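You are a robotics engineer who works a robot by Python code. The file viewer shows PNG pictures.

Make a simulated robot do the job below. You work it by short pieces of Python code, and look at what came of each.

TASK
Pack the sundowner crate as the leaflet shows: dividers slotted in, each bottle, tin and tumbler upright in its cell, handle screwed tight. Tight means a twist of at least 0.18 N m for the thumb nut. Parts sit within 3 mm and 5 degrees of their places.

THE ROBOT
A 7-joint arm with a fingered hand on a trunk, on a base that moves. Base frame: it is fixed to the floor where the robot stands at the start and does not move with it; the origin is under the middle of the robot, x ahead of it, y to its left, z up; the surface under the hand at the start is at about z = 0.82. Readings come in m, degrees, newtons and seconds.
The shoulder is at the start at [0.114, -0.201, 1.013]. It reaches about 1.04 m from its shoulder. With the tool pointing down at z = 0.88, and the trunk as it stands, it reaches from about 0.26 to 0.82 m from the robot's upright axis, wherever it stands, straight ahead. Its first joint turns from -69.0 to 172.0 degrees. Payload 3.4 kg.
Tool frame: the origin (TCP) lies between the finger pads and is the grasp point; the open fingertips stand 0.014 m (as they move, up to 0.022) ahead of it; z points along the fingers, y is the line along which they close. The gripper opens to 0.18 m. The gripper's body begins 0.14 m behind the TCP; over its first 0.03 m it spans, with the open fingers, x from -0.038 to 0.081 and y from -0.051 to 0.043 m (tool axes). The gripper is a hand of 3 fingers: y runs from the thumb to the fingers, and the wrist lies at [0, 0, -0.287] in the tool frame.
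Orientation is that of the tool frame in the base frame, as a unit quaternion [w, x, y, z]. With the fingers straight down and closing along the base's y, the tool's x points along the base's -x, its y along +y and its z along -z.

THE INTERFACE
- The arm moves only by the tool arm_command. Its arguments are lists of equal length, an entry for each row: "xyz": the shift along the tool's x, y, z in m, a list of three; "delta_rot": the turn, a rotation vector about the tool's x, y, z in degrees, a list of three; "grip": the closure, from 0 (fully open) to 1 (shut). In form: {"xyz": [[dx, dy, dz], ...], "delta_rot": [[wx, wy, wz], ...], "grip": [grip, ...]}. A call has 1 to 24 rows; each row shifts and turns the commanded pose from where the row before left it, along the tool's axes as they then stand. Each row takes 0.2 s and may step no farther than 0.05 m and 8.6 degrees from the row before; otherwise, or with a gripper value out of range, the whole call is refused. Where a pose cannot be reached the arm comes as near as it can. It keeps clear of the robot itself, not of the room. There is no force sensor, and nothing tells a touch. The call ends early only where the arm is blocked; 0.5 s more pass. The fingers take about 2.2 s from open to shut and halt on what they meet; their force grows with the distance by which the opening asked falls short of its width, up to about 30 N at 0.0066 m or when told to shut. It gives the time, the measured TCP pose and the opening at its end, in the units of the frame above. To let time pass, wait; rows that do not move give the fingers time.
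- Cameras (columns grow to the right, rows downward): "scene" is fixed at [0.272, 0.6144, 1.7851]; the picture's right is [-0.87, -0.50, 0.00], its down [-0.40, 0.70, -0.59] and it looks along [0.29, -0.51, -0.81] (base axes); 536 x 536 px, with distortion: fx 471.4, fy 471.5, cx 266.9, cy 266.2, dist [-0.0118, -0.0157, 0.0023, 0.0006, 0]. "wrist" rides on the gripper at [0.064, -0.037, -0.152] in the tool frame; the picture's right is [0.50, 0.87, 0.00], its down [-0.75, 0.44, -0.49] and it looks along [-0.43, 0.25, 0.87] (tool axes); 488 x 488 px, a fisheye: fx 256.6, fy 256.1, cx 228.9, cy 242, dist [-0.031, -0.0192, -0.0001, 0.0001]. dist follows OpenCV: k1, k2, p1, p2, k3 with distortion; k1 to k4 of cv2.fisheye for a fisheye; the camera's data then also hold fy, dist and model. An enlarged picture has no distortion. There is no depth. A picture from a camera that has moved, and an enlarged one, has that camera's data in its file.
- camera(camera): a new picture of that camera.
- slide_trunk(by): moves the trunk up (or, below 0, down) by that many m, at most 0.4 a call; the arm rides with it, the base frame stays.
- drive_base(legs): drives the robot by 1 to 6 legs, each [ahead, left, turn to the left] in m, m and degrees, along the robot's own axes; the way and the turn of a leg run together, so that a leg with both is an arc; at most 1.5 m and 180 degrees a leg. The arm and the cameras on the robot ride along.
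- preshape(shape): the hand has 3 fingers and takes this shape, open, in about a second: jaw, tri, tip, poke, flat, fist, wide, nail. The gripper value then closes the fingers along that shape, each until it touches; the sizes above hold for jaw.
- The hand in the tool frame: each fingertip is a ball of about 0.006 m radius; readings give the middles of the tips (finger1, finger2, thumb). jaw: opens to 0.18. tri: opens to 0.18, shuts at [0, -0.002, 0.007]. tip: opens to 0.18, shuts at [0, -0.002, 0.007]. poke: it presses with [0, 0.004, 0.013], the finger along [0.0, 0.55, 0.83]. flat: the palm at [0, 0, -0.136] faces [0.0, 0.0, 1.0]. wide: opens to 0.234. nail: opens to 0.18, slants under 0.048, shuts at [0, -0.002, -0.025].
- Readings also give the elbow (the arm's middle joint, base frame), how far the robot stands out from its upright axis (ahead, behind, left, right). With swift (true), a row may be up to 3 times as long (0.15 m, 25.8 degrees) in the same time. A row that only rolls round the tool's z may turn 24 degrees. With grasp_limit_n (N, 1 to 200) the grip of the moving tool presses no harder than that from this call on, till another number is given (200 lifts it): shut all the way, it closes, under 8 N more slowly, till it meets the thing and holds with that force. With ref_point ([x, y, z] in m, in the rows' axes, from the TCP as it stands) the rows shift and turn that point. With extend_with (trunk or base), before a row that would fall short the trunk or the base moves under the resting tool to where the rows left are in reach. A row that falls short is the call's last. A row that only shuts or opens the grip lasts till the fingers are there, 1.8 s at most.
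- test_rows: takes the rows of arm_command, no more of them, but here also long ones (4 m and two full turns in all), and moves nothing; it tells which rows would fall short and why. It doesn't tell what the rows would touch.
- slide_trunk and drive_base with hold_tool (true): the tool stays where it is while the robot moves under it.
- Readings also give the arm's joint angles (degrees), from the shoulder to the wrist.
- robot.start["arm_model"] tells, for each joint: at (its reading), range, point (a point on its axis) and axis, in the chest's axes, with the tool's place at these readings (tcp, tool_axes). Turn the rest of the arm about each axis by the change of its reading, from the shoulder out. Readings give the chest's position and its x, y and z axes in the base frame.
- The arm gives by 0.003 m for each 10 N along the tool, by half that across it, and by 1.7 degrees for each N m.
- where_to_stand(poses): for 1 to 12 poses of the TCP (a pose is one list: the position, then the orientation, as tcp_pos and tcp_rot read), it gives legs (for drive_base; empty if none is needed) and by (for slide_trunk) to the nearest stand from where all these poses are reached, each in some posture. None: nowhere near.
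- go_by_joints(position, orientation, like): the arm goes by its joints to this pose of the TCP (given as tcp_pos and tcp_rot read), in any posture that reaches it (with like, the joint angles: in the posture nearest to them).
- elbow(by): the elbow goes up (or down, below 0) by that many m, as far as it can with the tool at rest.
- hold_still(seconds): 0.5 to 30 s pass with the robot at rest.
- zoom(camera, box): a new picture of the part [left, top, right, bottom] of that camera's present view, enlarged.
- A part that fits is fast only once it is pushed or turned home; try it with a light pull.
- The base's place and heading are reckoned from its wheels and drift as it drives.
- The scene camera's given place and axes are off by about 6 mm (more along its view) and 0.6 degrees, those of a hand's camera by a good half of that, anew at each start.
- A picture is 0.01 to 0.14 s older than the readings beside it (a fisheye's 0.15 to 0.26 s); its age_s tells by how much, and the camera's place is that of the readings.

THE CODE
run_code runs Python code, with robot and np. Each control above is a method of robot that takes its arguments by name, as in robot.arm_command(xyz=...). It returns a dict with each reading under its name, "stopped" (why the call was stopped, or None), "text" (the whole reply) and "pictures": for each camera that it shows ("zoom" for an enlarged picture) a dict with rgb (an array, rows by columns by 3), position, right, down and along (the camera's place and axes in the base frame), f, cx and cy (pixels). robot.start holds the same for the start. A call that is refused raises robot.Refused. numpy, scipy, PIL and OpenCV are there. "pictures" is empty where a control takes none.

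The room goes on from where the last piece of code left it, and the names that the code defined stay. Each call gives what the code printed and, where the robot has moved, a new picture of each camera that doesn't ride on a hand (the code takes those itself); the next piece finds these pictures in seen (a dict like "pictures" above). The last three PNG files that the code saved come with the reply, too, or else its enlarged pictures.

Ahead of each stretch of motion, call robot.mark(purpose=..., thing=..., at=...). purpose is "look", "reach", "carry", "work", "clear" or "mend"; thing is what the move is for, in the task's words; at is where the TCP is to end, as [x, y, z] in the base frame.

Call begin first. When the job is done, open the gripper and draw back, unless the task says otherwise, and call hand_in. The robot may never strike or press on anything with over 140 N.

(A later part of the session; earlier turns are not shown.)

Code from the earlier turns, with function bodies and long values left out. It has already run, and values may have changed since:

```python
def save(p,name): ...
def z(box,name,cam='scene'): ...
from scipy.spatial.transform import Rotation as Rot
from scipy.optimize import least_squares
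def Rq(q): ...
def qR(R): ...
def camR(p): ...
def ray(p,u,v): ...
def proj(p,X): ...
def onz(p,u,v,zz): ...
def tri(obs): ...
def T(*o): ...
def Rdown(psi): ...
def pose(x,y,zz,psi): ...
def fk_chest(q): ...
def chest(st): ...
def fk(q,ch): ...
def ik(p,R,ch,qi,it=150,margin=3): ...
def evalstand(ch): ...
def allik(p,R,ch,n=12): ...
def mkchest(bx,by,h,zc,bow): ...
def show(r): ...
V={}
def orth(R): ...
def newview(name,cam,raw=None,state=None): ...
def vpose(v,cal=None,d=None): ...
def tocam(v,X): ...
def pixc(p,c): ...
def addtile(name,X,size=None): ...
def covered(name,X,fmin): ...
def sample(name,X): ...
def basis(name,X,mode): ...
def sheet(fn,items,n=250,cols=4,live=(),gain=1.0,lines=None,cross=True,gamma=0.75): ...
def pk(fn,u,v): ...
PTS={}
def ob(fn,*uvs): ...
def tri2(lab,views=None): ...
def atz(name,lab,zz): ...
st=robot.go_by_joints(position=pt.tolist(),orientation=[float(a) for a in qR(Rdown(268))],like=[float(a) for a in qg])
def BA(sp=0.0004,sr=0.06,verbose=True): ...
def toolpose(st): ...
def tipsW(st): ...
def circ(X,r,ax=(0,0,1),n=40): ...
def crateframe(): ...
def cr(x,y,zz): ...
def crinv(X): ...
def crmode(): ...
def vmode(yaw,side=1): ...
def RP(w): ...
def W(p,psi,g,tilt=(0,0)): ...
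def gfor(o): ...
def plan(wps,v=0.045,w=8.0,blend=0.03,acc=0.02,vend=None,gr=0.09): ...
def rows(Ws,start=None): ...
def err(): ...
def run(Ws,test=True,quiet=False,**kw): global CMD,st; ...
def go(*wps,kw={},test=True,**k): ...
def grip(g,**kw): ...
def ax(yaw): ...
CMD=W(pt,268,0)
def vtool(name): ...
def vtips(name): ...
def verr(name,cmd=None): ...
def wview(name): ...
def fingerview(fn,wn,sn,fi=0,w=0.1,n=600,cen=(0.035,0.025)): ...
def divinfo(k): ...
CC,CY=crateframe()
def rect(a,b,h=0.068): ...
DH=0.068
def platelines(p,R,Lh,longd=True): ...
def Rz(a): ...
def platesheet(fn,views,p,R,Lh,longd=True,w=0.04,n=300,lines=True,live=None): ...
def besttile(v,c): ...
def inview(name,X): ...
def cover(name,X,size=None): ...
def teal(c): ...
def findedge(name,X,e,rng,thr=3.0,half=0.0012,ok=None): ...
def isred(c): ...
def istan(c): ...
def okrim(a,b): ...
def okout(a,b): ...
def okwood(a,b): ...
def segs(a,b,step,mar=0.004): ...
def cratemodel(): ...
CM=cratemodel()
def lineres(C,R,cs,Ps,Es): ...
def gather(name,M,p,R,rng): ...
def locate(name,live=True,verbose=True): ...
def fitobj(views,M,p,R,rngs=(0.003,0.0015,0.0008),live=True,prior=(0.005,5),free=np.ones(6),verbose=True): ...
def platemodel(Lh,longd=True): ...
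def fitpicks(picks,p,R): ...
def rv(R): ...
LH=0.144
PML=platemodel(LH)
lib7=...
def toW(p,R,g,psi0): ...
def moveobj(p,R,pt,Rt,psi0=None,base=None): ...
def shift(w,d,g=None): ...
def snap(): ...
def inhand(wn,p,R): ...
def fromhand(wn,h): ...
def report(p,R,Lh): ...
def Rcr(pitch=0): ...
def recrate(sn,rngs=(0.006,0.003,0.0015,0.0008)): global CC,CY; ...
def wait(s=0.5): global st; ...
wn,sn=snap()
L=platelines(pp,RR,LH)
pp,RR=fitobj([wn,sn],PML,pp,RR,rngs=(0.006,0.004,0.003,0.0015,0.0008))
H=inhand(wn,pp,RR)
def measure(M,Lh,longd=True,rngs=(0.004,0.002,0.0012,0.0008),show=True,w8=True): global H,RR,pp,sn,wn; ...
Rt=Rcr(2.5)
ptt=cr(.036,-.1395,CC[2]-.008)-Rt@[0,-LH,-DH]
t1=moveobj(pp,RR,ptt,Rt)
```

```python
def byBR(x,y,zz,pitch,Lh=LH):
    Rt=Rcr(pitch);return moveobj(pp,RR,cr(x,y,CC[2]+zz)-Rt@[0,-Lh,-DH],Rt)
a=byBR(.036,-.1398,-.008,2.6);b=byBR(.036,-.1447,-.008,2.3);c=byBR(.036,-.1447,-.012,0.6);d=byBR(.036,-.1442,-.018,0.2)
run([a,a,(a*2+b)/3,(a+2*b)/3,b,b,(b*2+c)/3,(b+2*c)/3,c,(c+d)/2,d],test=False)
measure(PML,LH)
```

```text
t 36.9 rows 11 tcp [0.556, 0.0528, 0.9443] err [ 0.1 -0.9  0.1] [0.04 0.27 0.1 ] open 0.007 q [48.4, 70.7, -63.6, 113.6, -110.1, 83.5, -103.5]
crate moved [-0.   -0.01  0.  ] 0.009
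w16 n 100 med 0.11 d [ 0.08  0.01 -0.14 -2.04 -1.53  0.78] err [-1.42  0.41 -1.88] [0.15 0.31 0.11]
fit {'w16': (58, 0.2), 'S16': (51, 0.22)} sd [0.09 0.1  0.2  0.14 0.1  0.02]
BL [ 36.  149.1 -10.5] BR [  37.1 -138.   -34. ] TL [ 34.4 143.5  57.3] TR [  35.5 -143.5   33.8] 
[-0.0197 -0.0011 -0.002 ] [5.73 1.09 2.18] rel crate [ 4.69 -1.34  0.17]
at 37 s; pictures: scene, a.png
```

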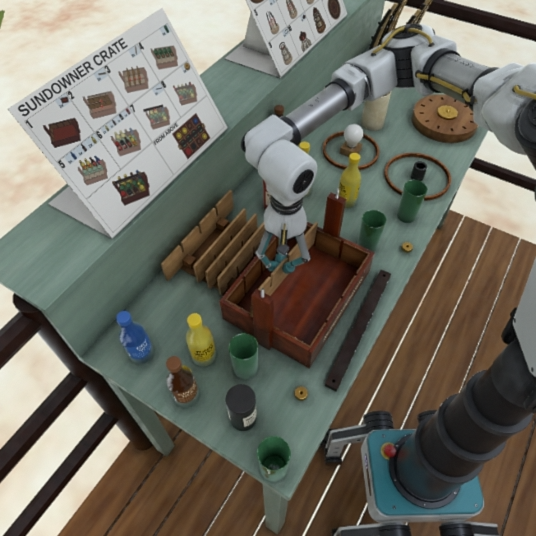

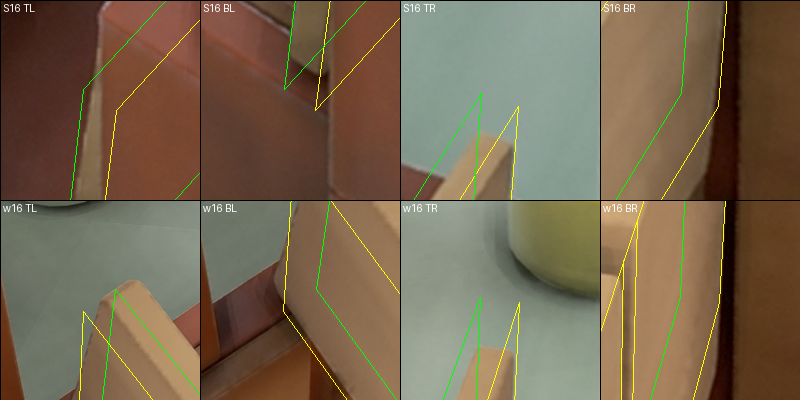

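```python
pp,RR=cr(.036,.001,CC[2]+DH-0.021),Rcr(8)
pp,RR=fitobj([wn,sn],PML,pp,RR,rngs=(0.005,0.003,0.0015,0.0008));report(pp,RR,LH);H=inhand(wn,pp,RR);print(H[0],rv(Rdown(270)@H[1]),rv(Rcr().T@RR))
platesheet('a.png',[sn,wn],pp,RR,LH,w=0.03,n=200)
sheet('b.png',[(v,'R',cr(.036,s*.143,CC[2]),0.025,'view') for s in (-1,1) for v in [wn,sn]],n=300,live=[wn,sn],cross=False)
```

```text
fit {'w16': (88, 0.08), 'S16': (69, 0.12)} sd [0.05 0.07 0.11 0.05 0.05 0.02]
BL [ 34.4 150.2   2.2] BR [  36.3 -134.2  -43. ] TL [ 34.7 139.6  69.4] TR [  36.6 -144.9   24.1] 
[-0.0223 -0.0003 -0.0031] [10.06  2.7   2.35] [9.04 0.2  0.41]
at 37 s; pictures: a.png, b.png
```

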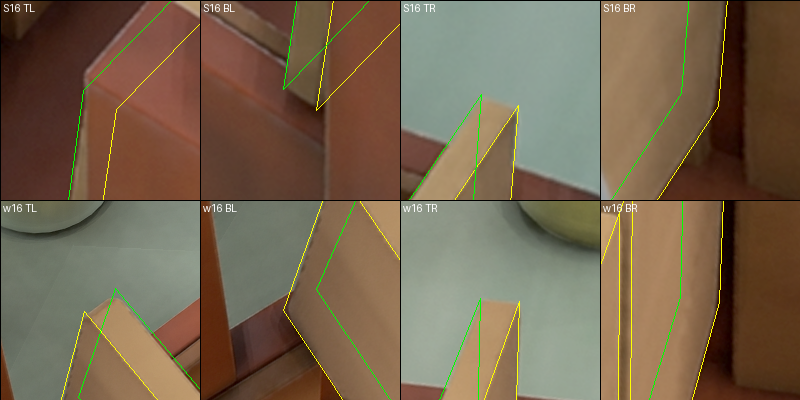

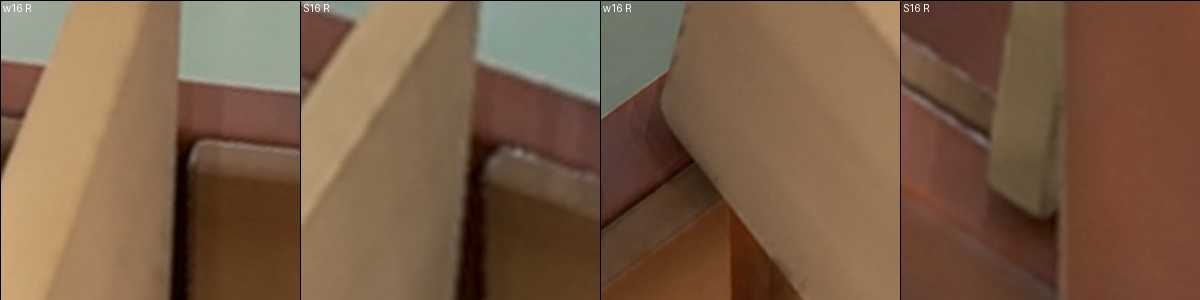

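```python
H=(np.array([-0.0209,-0.0003,-0.0059]),Rdown(270).T@Rot.from_rotvec(np.radians([1.55,2.5,2.27])).as_matrix())
pp,RR=fromhand(wn,H);report(pp,RR,LH)
a=byBR(.0359,-.139,-.008,1.2);b=byBR(.0359,-.1395,.005,1.2);c=byBR(.0359,-.1438,.0025,1.2)
go(a,b,c,v=0.008,acc=0.004,blend=0.003)
measure(PML,LH)
```

```text
BL [ 35.  143.5 -17.2] BR [  35.8 -144.5  -19.8] TL [ 35.2 142.8  50.8] TR [  35.9 -145.2   48.2] 
t 39.0 rows 6 tcp [0.5539, 0.0544, 0.9683] err [-2.4  0.8 -0.2] [-0.16 -0.05  0.19] open 0.007 q [50.0, 71.8, -62.2, 115.6, -108.5, 85.5, -103.0]
crate moved [-0.02  0.06  0.  ] 0.02
w17 n 93 med 0.09 d [-0.01  0.06  0.01 -0.21 -1.5   0.89] err [-2.33  1.13 -1.74] [-0.15  0.07  0.31]
fit {'w17': (89, 0.09), 'S17': (74, 0.18)} sd [0.05 0.09 0.12 0.06 0.05 0.02]
BL [ 34.2 145.8  12. ] BR [  36.7 -141.9   -1. ] TL [ 33.8 142.7  80. ] TR [  36.4 -145.    67. ] 
[-0.0213 -0.0002 -0.0056] [3.23 2.47 2.55] rel crate [ 2.59 -0.31  0.5 ]
at 39 s; pictures: scene, a.png
```

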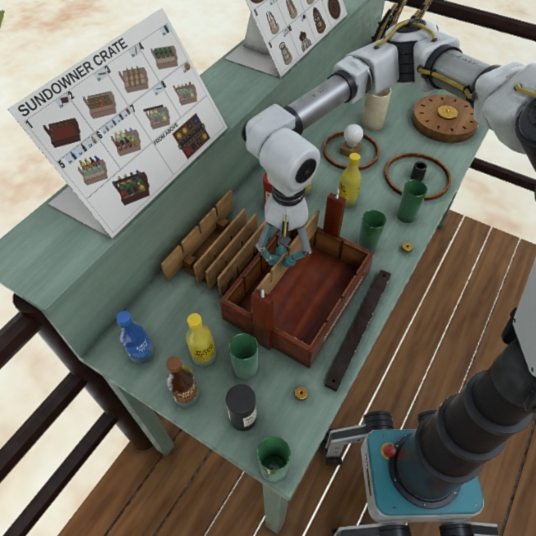

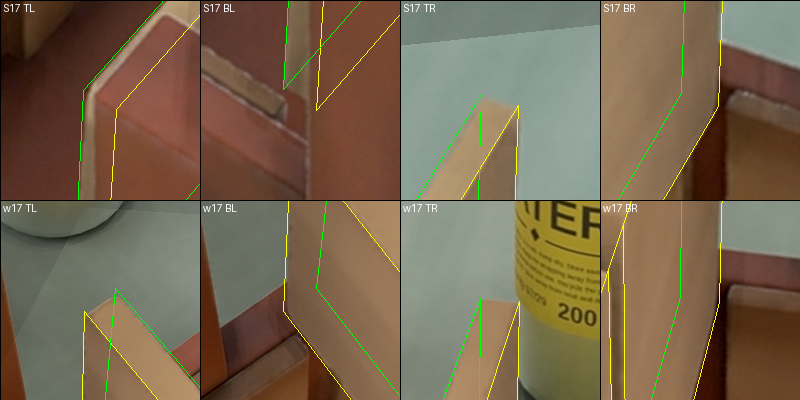

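```python
Rt=Rz(0.45)@Rcr(1.0);ptt=cr(.0359-0.0008,0,0)*[1,1,0];q=Rcr(1.0)@[0,-LH,-DH];ptt=cr(.0351,-.1438,CC[2]+.003)-q
t1=moveobj(pp,RR,ptt,Rt);print(t1-CMD)
run([shift(CMD,[0,0,.005]),shift(t1,[0,0,.008]),shift(t1,[0,0,.010]),shift(t1,[0,0,.007]),shift(t1,[0,0,.003]),t1],test=False)
measure(PML,LH)
```

```text
[ 0.     -0.     -0.0005 -0.009  -1.5629  0.4283  0.    ]
t 41.1 rows 6 tcp [0.5546, 0.0539, 0.9665] err [-1.7  0.3 -1.4] [-0.02  0.09  0.04] open 0.007 q [50.3, 70.7, -62.4, 115.0, -108.7, 87.4, -102.2]
crate moved [ 0.01 -0.    0.  ] -0.002
w18 n 92 med 0.11 d [ 0.03 -0.02 -0.03  0.86 -1.45  0.45] err [-3.22  0.56 -2.53] [ 0.09  0.12 -0.14]
fit {'w18': (89, 0.07), 'S18': (71, 0.14)} sd [0.05 0.1  0.14 0.07 0.05 0.02]
BL [ 34.  144.    7.9] BR [  34.1 -144.     1.5] TL [ 34.  142.5  75.9] TR [  34.2 -145.5   69.5] 
[-0.0212 -0.0002 -0.0057] [3.26 2.47 2.59] rel crate [1.27 0.06 0.03]
at 42 s; pictures: scene, a.png
```

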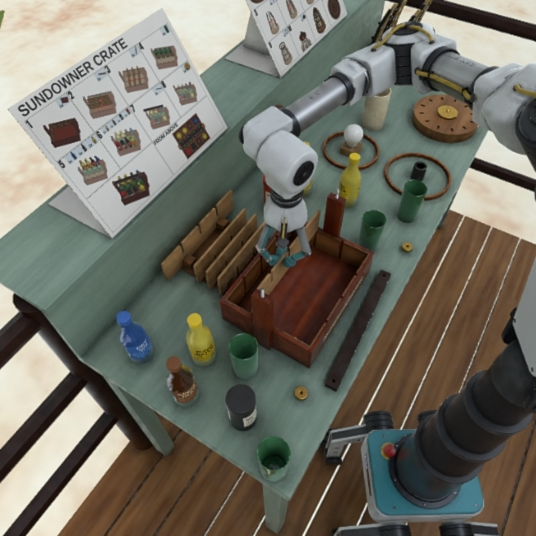

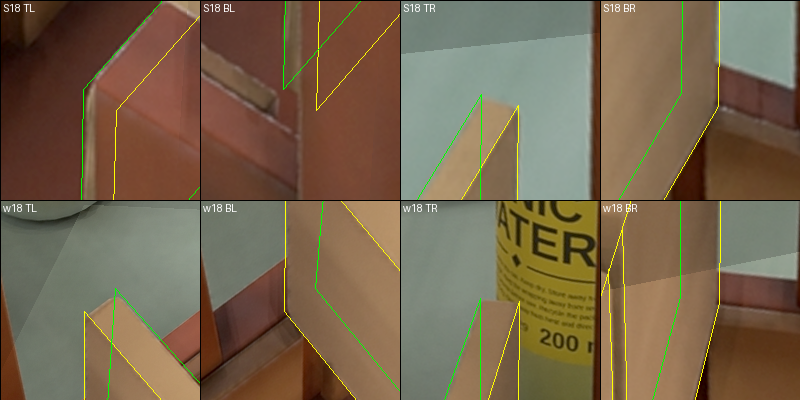

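```python
ex,ey=ax(CY)
t1=shift(CMD,0.0018*ex)
run([t1],test=False)
measure(PML,LH,show=False)
```

```text
t 42.1 rows 1 tcp [0.5562, 0.0522, 0.9673] err [-1.9 -1.3 -0.6] [-0.02  0.09  0.04] open 0.007 q [50.4, 70.6, -62.3, 114.7, -108.7, 87.4, -102.6]
crate moved [0.04 0.   0.  ] 0.012
w19 n 93 med 0.1 d [-0.02  0.03 -0.11 -1.09 -2.34  1.32] err [-2.52  0.55 -1.84] [ 0.14  0.11 -0.11]
fit {'w19': (89, 0.09), 'S19': (75, 0.14)} sd [0.05 0.09 0.12 0.06 0.05 0.02]
BL [ 36.3 144.    8.8] BR [  36.6 -143.9    1.9] TL [ 36.4 142.3  76.8] TR [  36.7 -145.6   69.8] 
[-0.0214 -0.0002 -0.0056] [3.33 2.5  2.59] rel crate [1.39 0.07 0.06]
at 43 s; pictures: scene, 450_zoom.png, 451_zoom.png, 452_zoom.png
```

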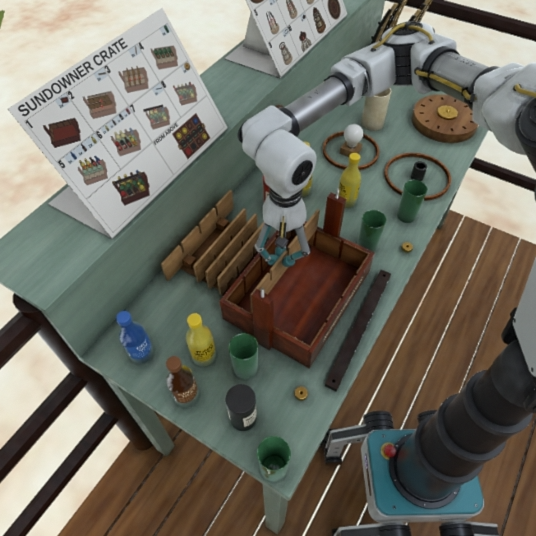

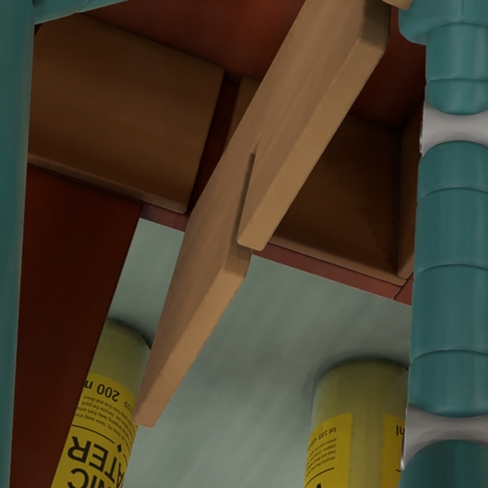

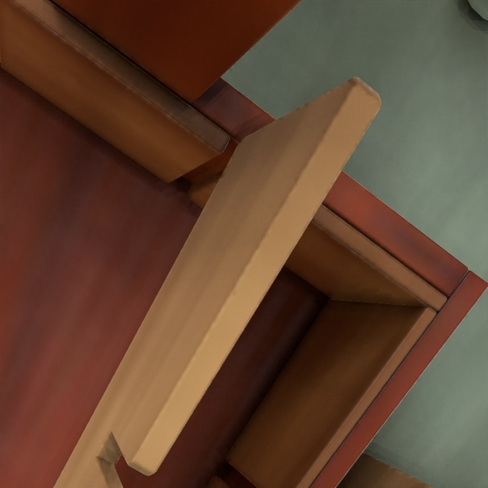

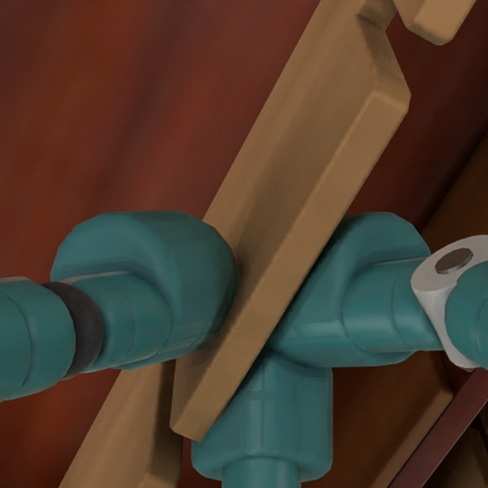

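```python
t1=shift(CMD,-0.0005*ex)
run([t1,shift(t1,[0,0,-.002]),shift(t1,[0,0,-.004]),shift(t1,[0,0,-.006])],test=False)
measure(PML,LH)
```

```text
t 43.6 rows 4 tcp [0.5553, 0.0544, 0.9623] err [-2.3  0.9  0.4] [-0.01  0.08 -0.29] open 0.007 q [50.1, 70.3, -62.5, 114.2, -109.1, 87.0, -102.6]
crate moved [-0.01 -0.14 -0.  ] -0.06
w20 n 92 med 0.09 d [ 0.03 -0.01 -0.05 -0.02 -1.55  1.08] err [-1.79  1.45 -1.71] [ 0.09  0.09 -0.19]
fit {'w20': (89, 0.08), 'S20': (74, 0.15)} sd [0.06 0.1  0.13 0.06 0.05 0.02]
BL [ 36.7 145.    2. ] BR [  36.5 -142.9   -3.5] TL [ 36.9 143.7  70. ] TR [  36.6 -144.2   64.5] 
[-0.0211 -0.0002 -0.0054] [3.09 2.53 2.5 ] rel crate [ 1.1   0.09 -0.05]
at 44 s; pictures: scene, a.png
```

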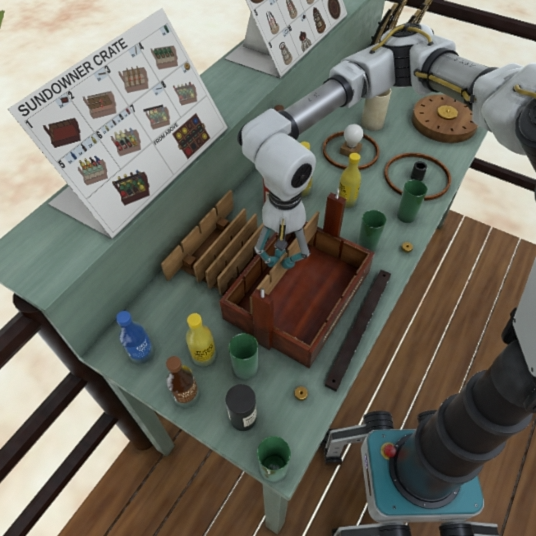

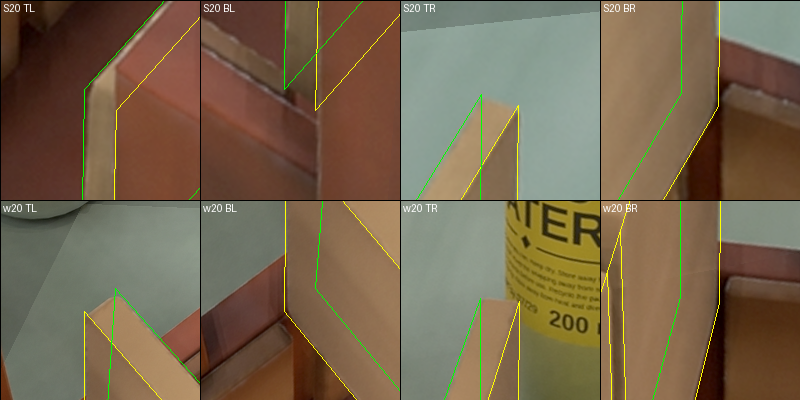

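```python
t1=shift(CMD,-0.0007*ex-0.0019*ey)
run([t1,t1,t1,shift(t1,[0,0,-.002]),shift(t1,[0,0,-.004]),shift(t1,[0,0,-.006])],test=False)
measure(PML,LH)
```

```text
t 45.8 rows 6 tcp [0.5567, 0.0528, 0.9569] err [-0.   1.2  1. ] [-0.01  0.08 -0.29] open 0.007 q [49.5, 70.3, -62.8, 114.0, -109.7, 86.2, -102.6]
crate moved [-0.02  0.07  0.  ] 0.019
w21 n 92 med 0.09 d [-0.07  0.02 -0.18 -0.93 -1.39 -0.23] err [-1.16  2.35 -1.94] [ 0.09  0.09 -0.2 ]
fit {'w21': (89, 0.07), 'S21': (72, 0.17)} sd [0.05 0.08 0.12 0.06 0.05 0.02]
BL [ 36.7 144.   -3.5] BR [  36.1 -143.9  -10.1] TL [ 36.9 142.5  64.4] TR [  36.2 -145.5   57.9] 
[-0.0213 -0.0002 -0.0056] [3.29 2.56 2.45] rel crate [ 1.3   0.12 -0.13]
at 46 s; pictures: scene, a.png
```

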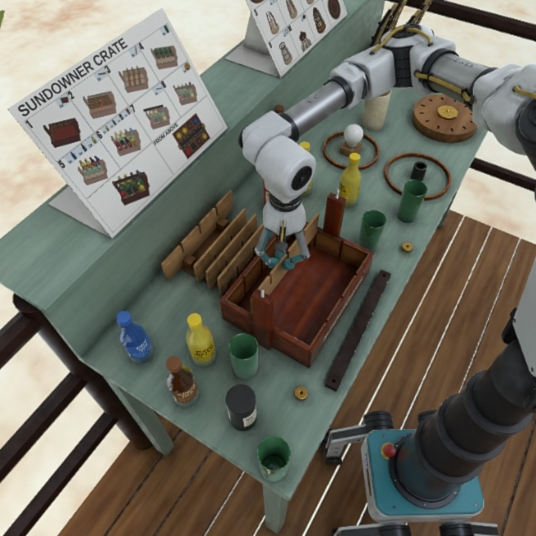

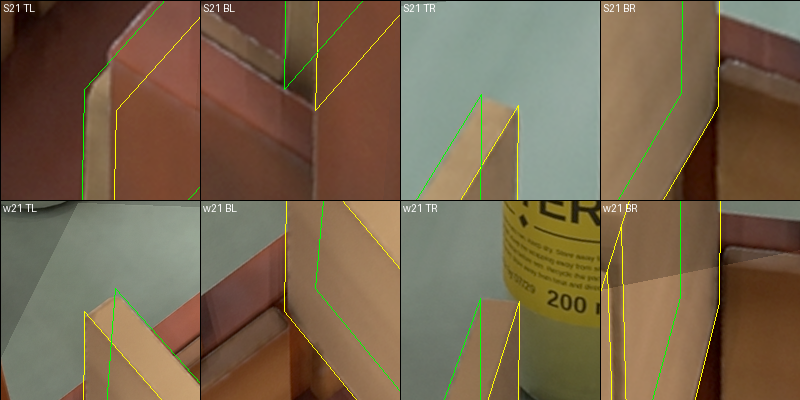

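```python
robot.mark(purpose='carry',thing='long divider',at=cr(0.037,0.02,0.893).tolist())
def byC(x,y,zz,pitch=0,R=None):
    Rt=Rcr(pitch) if R is None else R;return moveobj(pp,RR,cr(x,y,CC[2]+zz)-Rt@[0,0,-DH],Rt)
a=byC(.036,0,-.016);b=byC(.036,0,-.040)
go(a,b,v=0.008,acc=0.004,blend=0.004)
measure(PML,LH)
```

```text
t 47.8 rows 6 tcp [0.5559, 0.0543, 0.922] err [-0.4  1.2 -0.3] [ 0.22 -0.08 -0.27] open 0.007 q [47.4, 68.0, -64.6, 111.7, -113.0, 84.5, -102.3]
crate moved [0.04 0.03 0.  ] 0.022
w22 n 98 med 0.11 d [ 0.05  0.03 -0.03  0.26 -2.04  0.78] err [-1.45  2.07 -1.7 ] [ 0.31  0.06 -0.18]
fit {'w22': (89, 0.07), 'S22': (64, 0.19)} sd [0.06 0.1  0.15 0.07 0.05 0.02]
BL [ 35.8 143.8 -39.2] BR [  35.8 -144.2  -40.4] TL [ 35.7 143.5  28.8] TR [  35.7 -144.5   27.6] 
[-0.0215 -0.0002 -0.0055] [3.29 2.51 2.45] rel crate [ 0.23 -0.06 -0.  ]
at 48 s; pictures: scene, a.png
```

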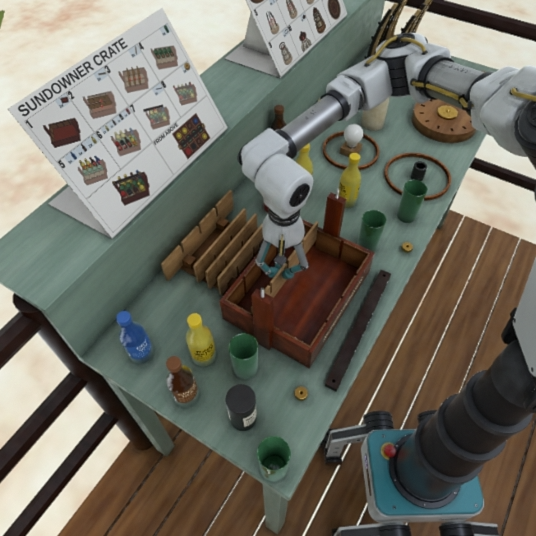

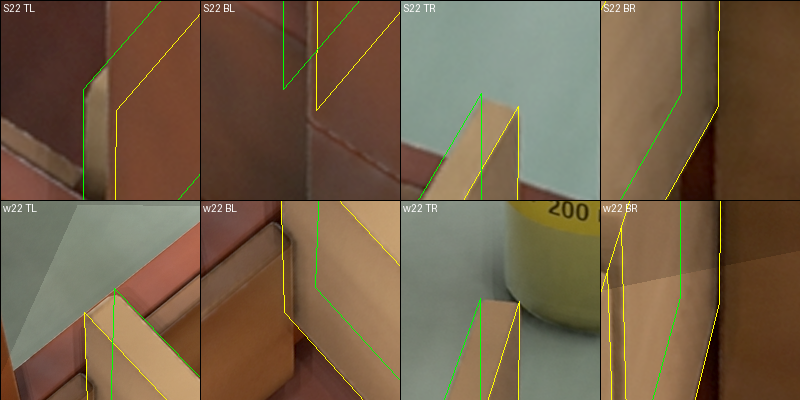

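```python
go(byC(.036,0,-.0703),v=0.010,acc=0.005)
robot.mark(purpose='clear',thing='long divider',at=(CMD[:3]+[0,0,.05]).tolist())
grip(gfor(0.028))
mid,RY=divinfo('l2');ex,ey=ax(RY);print(mid,RY)
tl=-11*ey[:2]
g2=mid+0.018*ey+0.0028*ex;g2[2]=0.8925
robot.mark(purpose='reach',thing='second long divider',at=g2.tolist())
go(shift(CMD,[0,0,.06]),W(g2+[-.03,0,.07],270+RY,gfor(.028),tl),W(g2+[0,0,.026],270+RY,gfor(.028),tl),blend=0.03)
wait();wn,sn=snap();recrate(sn);locate(wn)
p1,R1=fitobj([sn,wn],PML,cr(.036,0,CC[2]-.002),Rcr());report(p1,R1,LH)
T_,R_=vtool(wn);print('rel',(T_-mid)@ex,(T_-mid)@ey,T_[2]-mid[2],[( ((t-mid)@ex).round(4),(t[2]-mid[2]).round(4)) for t in vtips(wn)])
p2,R2=fitobj([sn,wn],PML,mid,Rz(RY));print(p2-mid,rv(Rz(RY).T@R2))
sheet('a.png',[(sn,'hand',T_+[0,0,.03],0.25,'view'),(wn,'hand',T_,0.2,'view')],n=450,live=[sn,wn],cross=False)
```

```text
t 49.5 rows 5 tcp [0.5559, 0.0528, 0.8931] err [-0.7 -0.7  1.3] [-0.06 -0.28  0.21] open 0.0072 q [45.5, 66.5, -65.9, 109.6, -115.7, 82.1, -102.7]
t 51.0 rows 1 tcp [0.5553, 0.0528, 0.892] err [-1.3 -0.7  0.2] [-0.05 -0.11  0.2 ] open 0.0286 q [45.3, 66.5, -66.0, 109.6, -115.8, 82.0, -102.7]
tips [[0.0181, 0.0103, 0.0075], [-0.018, 0.0098, 0.0065], [0.0, -0.0201, 0.0071]]
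[0.8095 0.0129 0.8949] -3.7548174193653847
t 53.5 rows 10 tcp [0.8115, 0.0321, 0.9177] err [-1.9  1.4 -0.8] [-0.03  0.36 -0.08] open 0.0282 q [56.9, 57.5, -62.5, 69.4, -113.2, 74.8, -137.1]
crate moved [-0.07 -0.12 -0.  ] -0.041
w23 n 1 med 0.08 d [-0.01  0.03  0.01  0.78 -0.07  2.17] err [ 0.86  0.35 -2.33] [ 0.15  0.31 -0.1 ]
fit {'S23': (71, 0.06)} sd [0.63 0.94 2.01 0.31 0.09 0.1 ]
BL [ 29.8 150.9 -52.3] BR [  33.1 -136.9  -61.8] TL [ 30.5 148.7  15.7] TR [  33.8 -139.1    6.2] 
rel 0.0036402439181282766 0.01840324657160478 0.02125578489388036 [(np.float64(0.0152), np.float64(0.0158)), (np.float64(0.0159), np.float64(0.0157)), (np.float64(-0.0148), np.float64(0.0106))]
fit {'S23': (69, 0.22), 'w23': (36, 0.45)} sd [0.1  0.11 0.16 0.08 0.1  0.03]
[ 0.0031 -0.0017 -0.0041] [-0.34  1.34 -0.04]
at 54 s; pictures: scene, a.png
```

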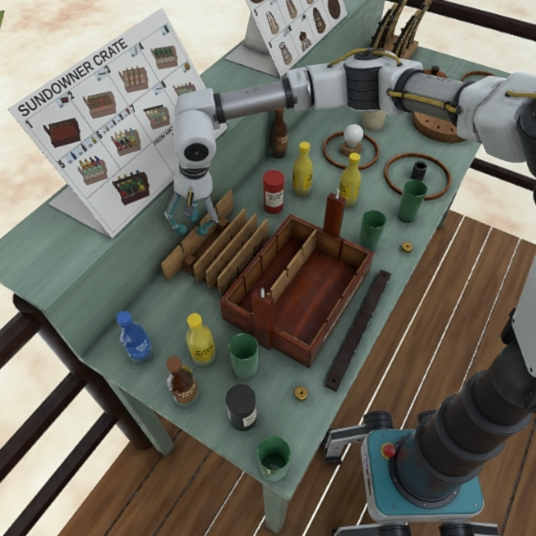

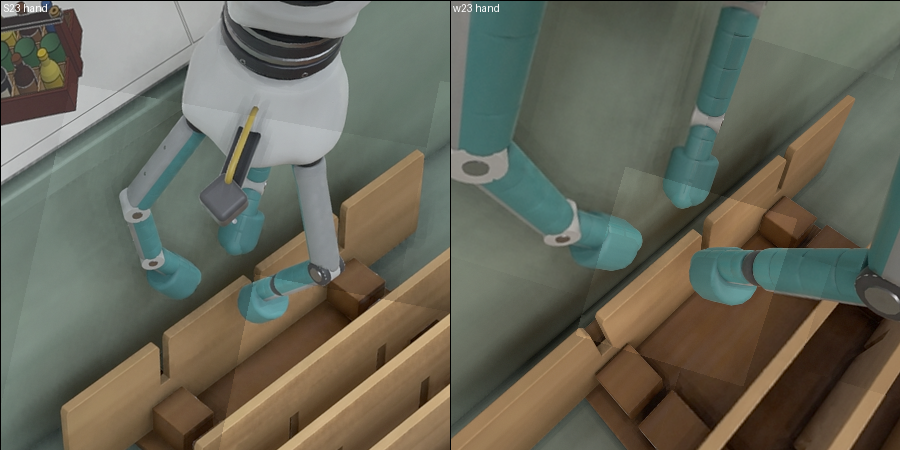

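```python
LS=0.108;PMS=platemodel(LS,False)
def locate(name,live=True,verbose=True,extra=(),crate=True,rngs=(0.004,0.002,0.001)):
    v=V[name];objs=([(CM,CC,Rz(CY))] if crate else [])+list(extra)
    if live:
        for M,p,R in objs:cover(name,[p+R@m[0] for m in M],130)
    for rng in rngs:
        G=[]
        for M,p,R in objs:
            cs,Ps,Es=gather(name,M,p,R,rng);G.append((cs,p+Ps@R.T,Es@R.T))
        cs,Ps,Es=[np.concatenate(a) for a in zip(*G)]
        f=lambda d:np.r_[lineres(*vpose(v,None,d),cs,Ps,Es)/0.00025,d[:3]/np.radians(0.08),(d[3:]-[-.0004,-.0015,.0005])/0.0009]
        s=least_squares(f,v['d'],loss='soft_l1',x_scale=0.001);v['d']=s.x
    r=lineres(*vpose(v),cs,Ps,Es)
    if verbose:print(name,'n',len(r),'med',(1000*np.median(np.abs(r))).round(2),'d',np.r_[np.degrees(s.x[:3]),1000*s.x[3:]].round(2),'err',*(verr(name) if 'cmd' in v else ''))
def rackobj(k):
    m,y=divinfo(k);return (PML if k[0]=='l' else PMS,m+0.0004*ax(y)[1],Rz(y))
V[wn]['d']=np.zeros(6);locate(wn,extra=[rackobj(k) for k in ['l2','s3','s2','s1']],crate=False)
T_,R_=vtool(wn);print('rel',(T_-mid)@ex,(T_-mid)@ey,T_[2]-mid[2],[( ((t-mid)@ex).round(4),(t[2]-mid[2]).round(4)) for t in vtips(wn)])
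L=platelines(cr(.036,0,CC[2]-.002),Rcr(),LH)+platelines(*rackobj('l2')[1:],LH)
sheet('a.png',[(sn,'in',cr(.036,y,CC[2]-.002),0.03,'view') for y in (.14,0,-.14)]+[(v,'l2',PTS[k],0.03,'view') for v in (sn,wn) for k in ('l2L','l2R')],n=220,live=[sn,wn],cross=False,lines=L)
```

```text
w23 n 264 med 0.15 d [-0.03 -0.06 -0.13 -0.61 -2.01  0.09] err [-1.91  1.99 -1.96] [ 0.06  0.43 -0.03]
rel 0.0007621225369152247 0.01986397577744378 0.021623073552909267 [(np.float64(0.0123), np.float64(0.0161)), (np.float64(0.0131), np.float64(0.0161)), (np.float64(-0.0177), np.float64(0.011))]
at 54 s; pictures: a.png
```

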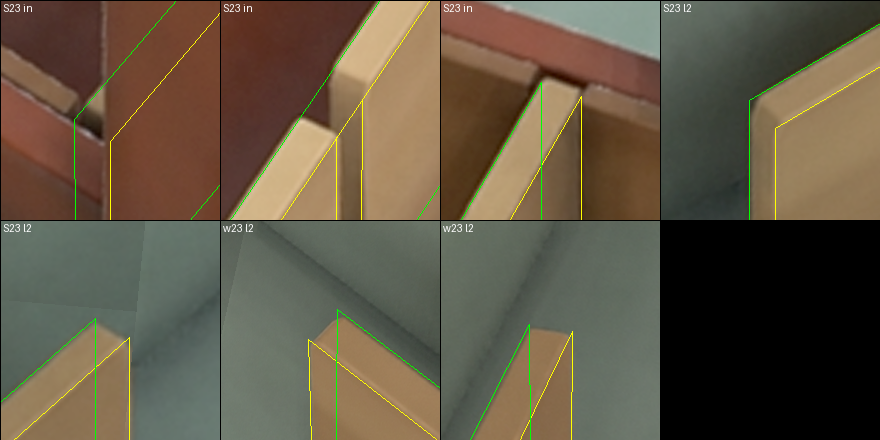

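```python
w=shift(CMD,[0,0,-0.0262]-0.001*ey)
Ws=list(plan([w],v=0.012,acc=0.006))
run(Ws+[w,shift(w,0,1.0)],test=False,grasp_limit_n=10);print(st['fingertips'])
wait();print(st['fingertips'])
wn,sn=snap();locate(wn,extra=[rackobj(k) for k in ['l2','s3','s2','s1']],crate=False)
pp,RR=fitobj([wn,sn],PML,*rackobj('l2')[1:]);H=inhand(wn,pp,RR);print(pp-mid,rv(RR),H[0],rv(Rdown(270)@H[1]))
T_,R_=vtool(wn)
sheet('a.png',[(sn,'hand',T_+[0,0,.03],0.2,'view'),(wn,'hand',T_,0.1,'view')],n=400,live=[sn,wn],cross=False)
```

```text
t 56.6 rows 6 tcp [0.8115, 0.0309, 0.8927] err [-1.9  1.2  0.4] [-0.03  0.36 -0.08] open 0.005 q [55.2, 56.4, -63.0, 67.2, -113.6, 72.0, -137.7]
[[0.0048, 0.0027, 0.0075], [-0.0043, 0.0024, 0.0074], [0.0, -0.011, 0.0071]]
[[0.0038, 0.0033, 0.006], [-0.0043, 0.0024, 0.0074], [0.0, -0.011, 0.0071]]
w24 n 245 med 0.17 d [ 0.11 -0.27 -0.12  0.29  0.04  0.89] err [-1.09  1.29 -2.17] [ 0.05  0.57 -0.08]
fit {'w24': (83, 0.07), 'S24': (74, 0.16)} sd [0.06 0.09 0.1  0.05 0.06 0.02]
[-0.0018  0.0004  0.0001] [ 0.18 -1.41 -3.82] [-0.018  -0.0025 -0.0054] [0.22 9.02 0.  ]
at 57 s; pictures: scene, a.png
```

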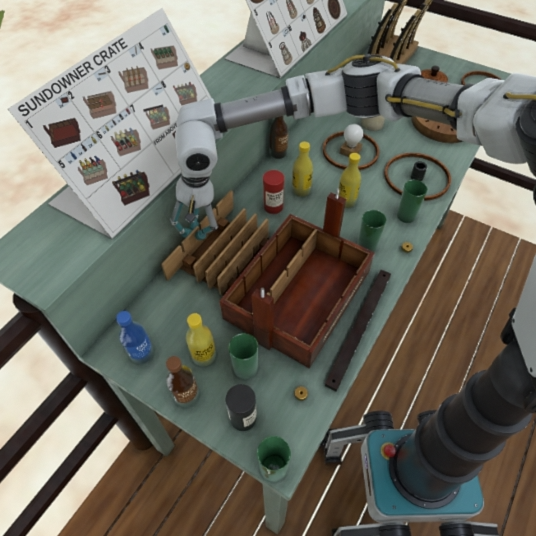

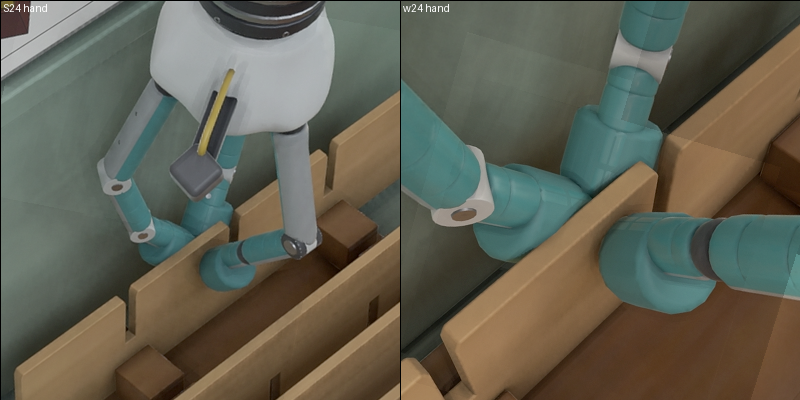

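```python
robot.mark(purpose='carry',thing='second long divider',at=cr(-0.034,0.018,0.893).tolist())
go(shift(CMD,[0,0,.05]),shift(CMD,[-.02,0,.10]),shift(CMD,[-.13,0.01,.16]),v=0.035,acc=0.008,blend=[0.02,0.03])
wait();print(st['fingertips']);wn,sn=snap();locate(wn)
pp,RR=fromhand(wn,H)
platesheet('a.png',[sn,wn],pp,RR,LH,w=0.06,n=250)
```

```text
t 59.6 rows 11 tcp [0.6811, 0.0402, 1.052] err [-2.3  0.5 -0.3] [0.11 0.04 0.1 ] open 0.0051 q [61.2, 71.3, -59.3, 103.6, -107.9, 89.9, -118.1]
[[0.0044, 0.0031, 0.006], [-0.0043, 0.0024, 0.0074], [0.0, -0.011, 0.0071]]
w25 n 65 med 0.25 d [-0.01 -0.05 -0.22 -0.65 -1.55  0.3 ] err [-1.89  0.55 -1.73] [-0.01  0.35  0.05]
at 60 s; pictures: scene, a.png
```

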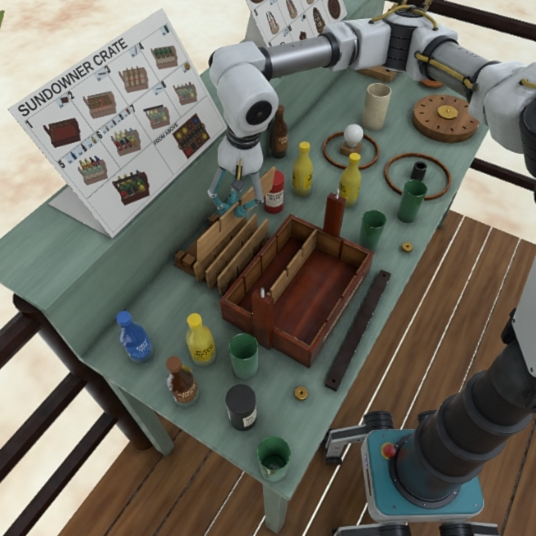

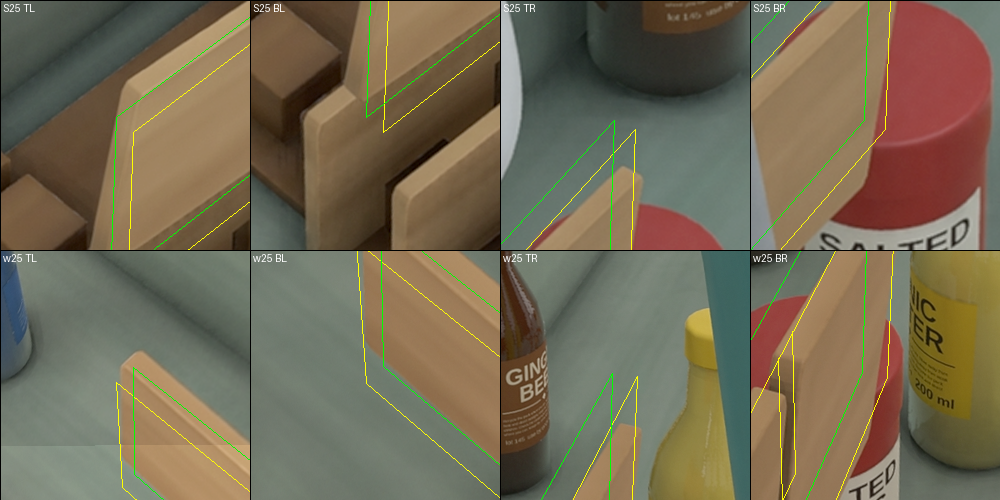

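```python
def score(views,M,p,R):
    s=0
    for n in views:
        g=gather(n,M,p,R,0.0008)
        if len(g[0]):s+=(np.abs(lineres(*vpose(V[n]),g[0],p+g[1]@R.T,g[2]@R.T))<0.0004).sum()
    return s
def multifit(views,M,p,R,piv,cands,live=True,good=1e9):
    best=None
    for c in cands:
        D=R@Rot.from_rotvec(np.radians(c)).as_matrix()@R.T;p0=piv+D@(p-piv);R0=D@R
        try:a,B=fitobj(views,M,p0,R0,rngs=(0.005,0.003,0.0015),live=live,verbose=False)
        except Exception as e:continue
        s=score(views,M,a,B)
        if best is None or s>best[0]:best=(s,a,B,c)
        if s>=good:break
    print('best',best[0],best[3]);return fitobj(views,M,best[1],best[2],rngs=(0.0012,0.0008),live=live)
T_,R_=vtool(wn)
pp,RR=multifit([wn,sn],PML,pp,RR,T_-[0,0,.007],[(6,-3,0),(4,0,0),(8,-3,0),(6,-6,0)])
H=inhand(wn,pp,RR);print(H[0],rv(Rdown(270)@H[1]),rv(Rcr().T@RR))
platesheet('a.png',[sn,wn],pp,RR,LH,w=0.03,n=200)
```

```text
best 152 (6, -3, 0)
fit {'w25': (88, 0.17), 'S25': (85, 0.17)} sd [0.07 0.1  0.1  0.05 0.06 0.03]
[-0.0191 -0.0034 -0.0043] [ 5.19  6.09 -0.96] [ 5.24 -4.53  0.04]
at 60 s; pictures: a.png
```

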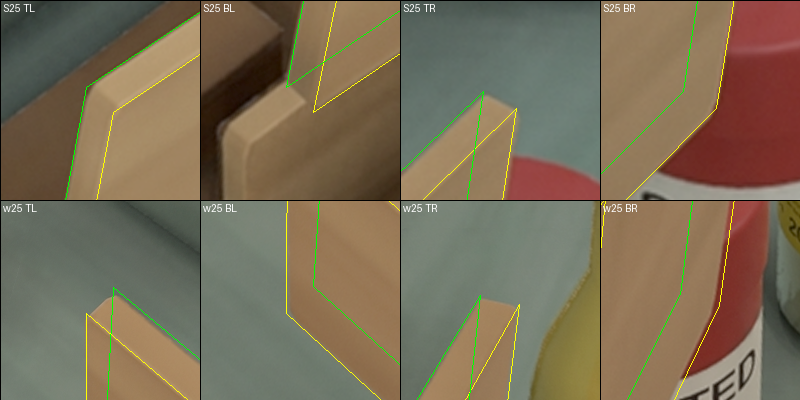

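```python
a=byC(.09,0,.180);b=byC(-.052,0,.180);c=byC(-.046,0,.07);d=byC(-.036,0,.014,0.5)
go(a,b,c,d,v=0.04,acc=0.008,blend=[.04,.025,.03],kw=dict(grasp_limit_n=25))
wait();print(st['fingertips']);wn,sn=snap();recrate(sn);locate(wn)
pp,RR=fromhand(wn,H);T_,R_=vtool(wn)
pp,RR=multifit([wn,sn],PML,pp,RR,T_-[0,0,.007],[(0,0,0),(-2,-2,0),(2,-2,0),(0,-4,0)],good=135);report(pp,RR,LH)
H=inhand(wn,pp,RR);print(H[0],rv(Rdown(270)@H[1]),rv(Rcr().T@RR))
platesheet('a.png',[sn,wn],pp,RR,LH,w=0.03,n=200)
```

```text
t 63.6 rows 15 tcp [0.4883, 0.0569, 0.977] err [ 1.  -0.3 -0.3] [-0.06  0.03  0.07] open 0.006 q [56.1, 69.9, -70.5, 128.4, -113.3, 91.9, -90.7]
[[0.0032, 0.0037, 0.0057], [-0.0026, 0.0036, 0.0076], [0.0003, -0.0091, 0.0058]]
crate moved [0.04 0.1  0.  ] 0.021
w26 n 91 med 0.07 d [-0.01 -0.06 -0.06 -1.05 -2.09  1.6 ] err [-0.06  0.87 -2.33] [-0.03  0.18 -0.01]
best 156 (0, 0, 0)
fit {'w26': (88, 0.13), 'S26': (70, 0.2)} sd [0.06 0.07 0.11 0.05 0.06 0.02]
BL [-33.4 146.7  19. ] BR [ -33.8 -141.1    7.2] TL [-32.6 143.9  86.9] TR [ -32.9 -143.9   75.2] 
[-0.019  -0.0021 -0.0039] [ 7.04  6.99 -1.03] [ 2.34  0.73 -0.06]
at 64 s; pictures: scene, a.png
```

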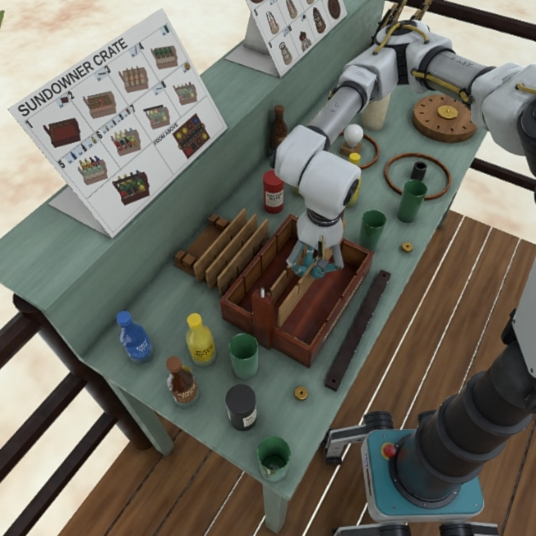

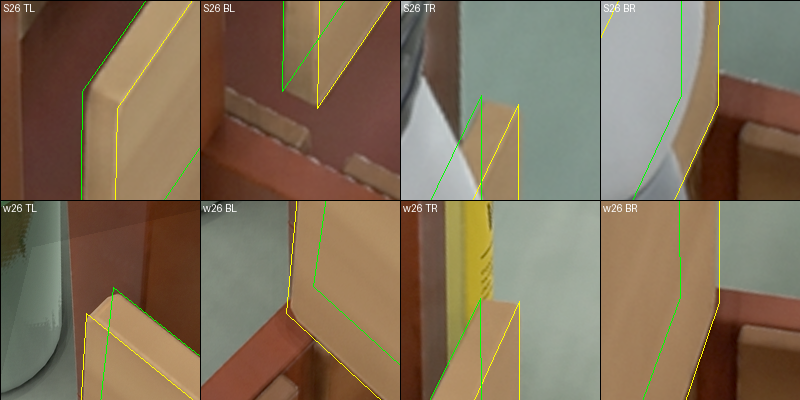

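```python
lib8=r'''
class Slot:
    def __init__(s,x,y,turn,Lh,M,longd,bias=(0,0)):s.x,s.y,s.turn,s.Lh,s.M,s.longd,s.bias=x,y,turn,Lh,M,longd,np.array([*bias,0]);s.low=-1;s.extra=lambda:[]
    def fr(s):
        R=Rz(CY+s.turn);return cr(s.x,s.y,CC[2])+R@s.bias,R
    def ends(s):
        o,R=s.fr();return [1000*R.T@(pp+RR@[0,k*s.Lh,-DH]-o) for k in (s.low,-s.low)]
    def cmd(s,y,zz,pitch,x=0,at=1):
        "y: offset of the plate along the slot, z: height of the low corner (at=1) or centre (at=0), mm; pitch raises the high end"
        o,R=s.fr();Rt=R@Rot.from_euler('x',-s.low*pitch,degrees=True).as_matrix();k=s.low*s.Lh*at
        return moveobj(pp,RR,o+R@[x/1000,k+y/1000,zz/1000]-Rt@[0,k,-DH],Rt)
    def meas(s,multi=False):
        global wn,sn,pp,RR,H
        wait();wn,sn=snap();c0=CC.copy()
        with contextlib.redirect_stdout(io.StringIO()):
            recrate(sn,(0.003,0.0015,0.0008));locate(wn,extra=s.extra());p0,R0=fromhand(wn,H);piv=vtool(wn)[0]-[0,0,.007]
            pp,RR=fitobj([wn,sn],s.M,p0,R0,rngs=(0.004,0.002,0.0012,0.0008));sc=score([wn,sn],s.M,pp,RR)
            if multi or sc<0.8*getattr(s,'sc',0):
                pp,RR=multifit([wn,sn],s.M,p0,R0,piv,[(0,0,0),(2.5,0,0),(-2.5,0,0),(5,0,0),(-5,0,0),(0,3,0),(0,-3,0)]);sc=score([wn,sn],s.M,pp,RR)
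        s.sc=sc;H=inhand(wn,pp,RR);lo,hi=s.ends();lo[1]-=1000*s.low*s.Lh;hi[1]+=1000*s.low*s.Lh
        print(wn,'score',sc,'low',lo.round(1),'high',hi.round(1),'rot',rv(s.fr()[1].T@RR),'crate',(1000*(CC-c0)).round(1)[:2]);s.lo,s.hi=lo,hi
        return lo,hi
    def show(s):platesheet('a.png',[sn,wn],pp,RR,s.Lh,s.longd,w=0.03,n=200)
    def hover(s,pitch,maxit=4):
        for i in range(maxit):
            t=s.cmd(0,2.3,pitch)
            if i==0:go(t,v=0.008,w=1.5,acc=0.005,test=False,kw=dict(quiet=True))
            else:run([t],test=False,quiet=True)
            lo,hi=s.meas()
            if abs(lo[0])<0.8 and abs(hi[0])<1.2 and -1.0<-s.low*lo[1]<2 and lo[2]>0.5:return True
        return False
    def enter1(s,pitch):
        a=s.cmd(-s.low*0.2,max(1,min(s.lo[2],2)),pitch);b=s.cmd(-s.low*0.2,-3.5,pitch)
        run([a,(2*a+b)/3,(a+2*b)/3,b],test=False,quiet=True);lo,hi=s.meas();return lo[2]<-2
    def enter2(s,maxit=3):
        pitch=np.degrees((s.hi[2]-s.lo[2])/2000/s.Lh)
        for i in range(maxit):
            if s.hi[2]<-1.5:return True
            if abs(s.hi[0])<1.0 and -s.low*s.hi[1]<1.2:break
            run([s.cmd(s.low*0.5,s.lo[2],pitch)],test=False,quiet=True);s.meas()
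        a=s.cmd(s.low*0.5,s.lo[2],pitch);b=s.cmd(s.low*0.4,s.lo[2]-s.hi[2]-4,pitch)
        run([a,a,(2*a+b)/3,(a+2*b)/3,b],test=False,quiet=True);lo,hi=s.meas();return hi[2]<-2
'''
import io,contextlib
exec(lib8);open('lib78.py','w').write(lib7+lib8)
S_=Slot(-.036,0,0,LH,PML,True,bias=(-0.0001,0))
ok=S_.hover(1.1);print(ok)
if ok:ok=S_.enter1(1.1);print(ok)
if ok:ok=S_.enter2();print(ok)
S_.show()
```

```text
w27 score 154 low [-1.9  0.5  2.7] high [-1.4  0.5  7.9] rot [ 1.03  0.08 -0.11] crate [-0. -0.]
w28 score 154 low [-0.3  0.3  2.3] high [0.2 0.2 8. ] rot [ 1.12  0.06 -0.11] crate [0. 0.]
True
w29 score 146 low [ 0.6 -0.5 -3.2] high [-1.  -0.6  3.1] rot [ 1.26 -0.24  0.31] crate [-0. -0.]
True
w30 score 145 low [ 0.1  0.1 -9.6] high [ 0.2  0.  -2.6] rot [ 1.38  0.19 -0.03] crate [-0.  0.]
True
at 70 s; pictures: scene, a.png
```

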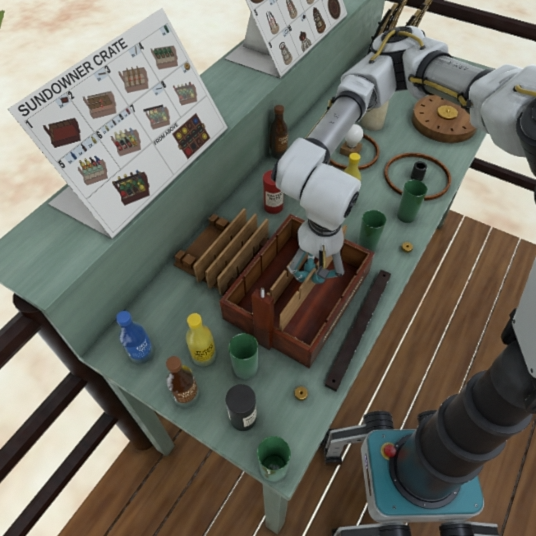

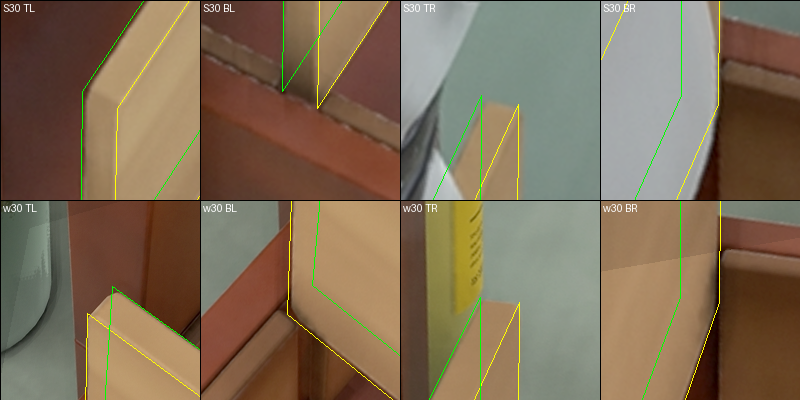

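```python
go(S_.cmd(0,-16,0,at=0),S_.cmd(0,-66,0,at=0),v=0.010,acc=0.004,blend=0.004)
S_.sc=0;S_.meas();S_.show()
```

```text
t 72.1 rows 9 tcp [0.4846, 0.0578, 0.8956] err [-1.   0.9  0.3] [-0.2   0.09 -0.06] open 0.006 q [49.7, 64.6, -75.5, 122.7, -123.6, 88.1, -88.9]
w31 score 119 low [ -0.3  -0.7 -69.1] high [ -0.4  -0.7 -68.6] rot [0.1 0.4 0. ] crate [0.  0.1]
at 73 s; pictures: scene, a.png
```

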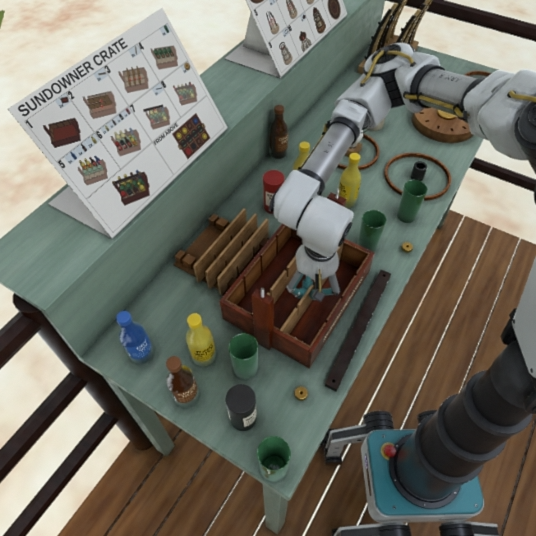

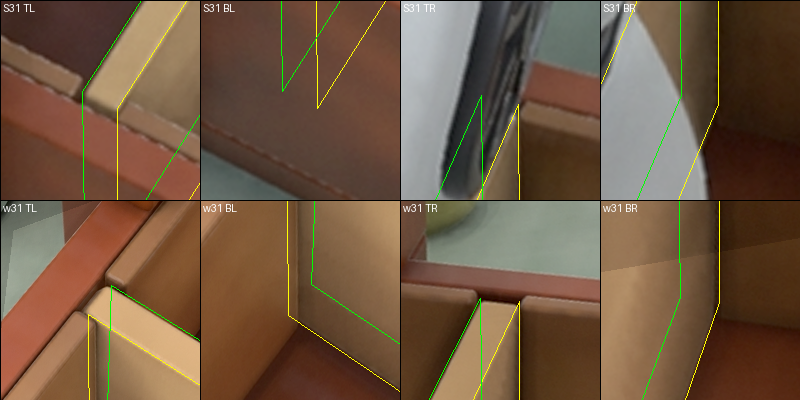

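```python
def slotcheck(fn,v,zf=-.002,zb=-.002,n=200):
    L=[[cr(-.12,y+s*.0036,CC[2]+zb),cr(.12,y+s*.0036,CC[2]+zb)] for y in(-.072,0,.072) for s in(-1,1)]
    sheet(fn,[(v,f'{x} {y}',cr(x,y,CC[2]+zz),0.02,crmode()) for x,zz in((.036,zb),(-.036,zf)) for y in(.072,0,-.072)],n=n,cols=3,live=[v],lines=L,cross=True)
slotcheck('a.png',wn,zf=-.001)
```

```text
at 73 s; pictures: a.png
```

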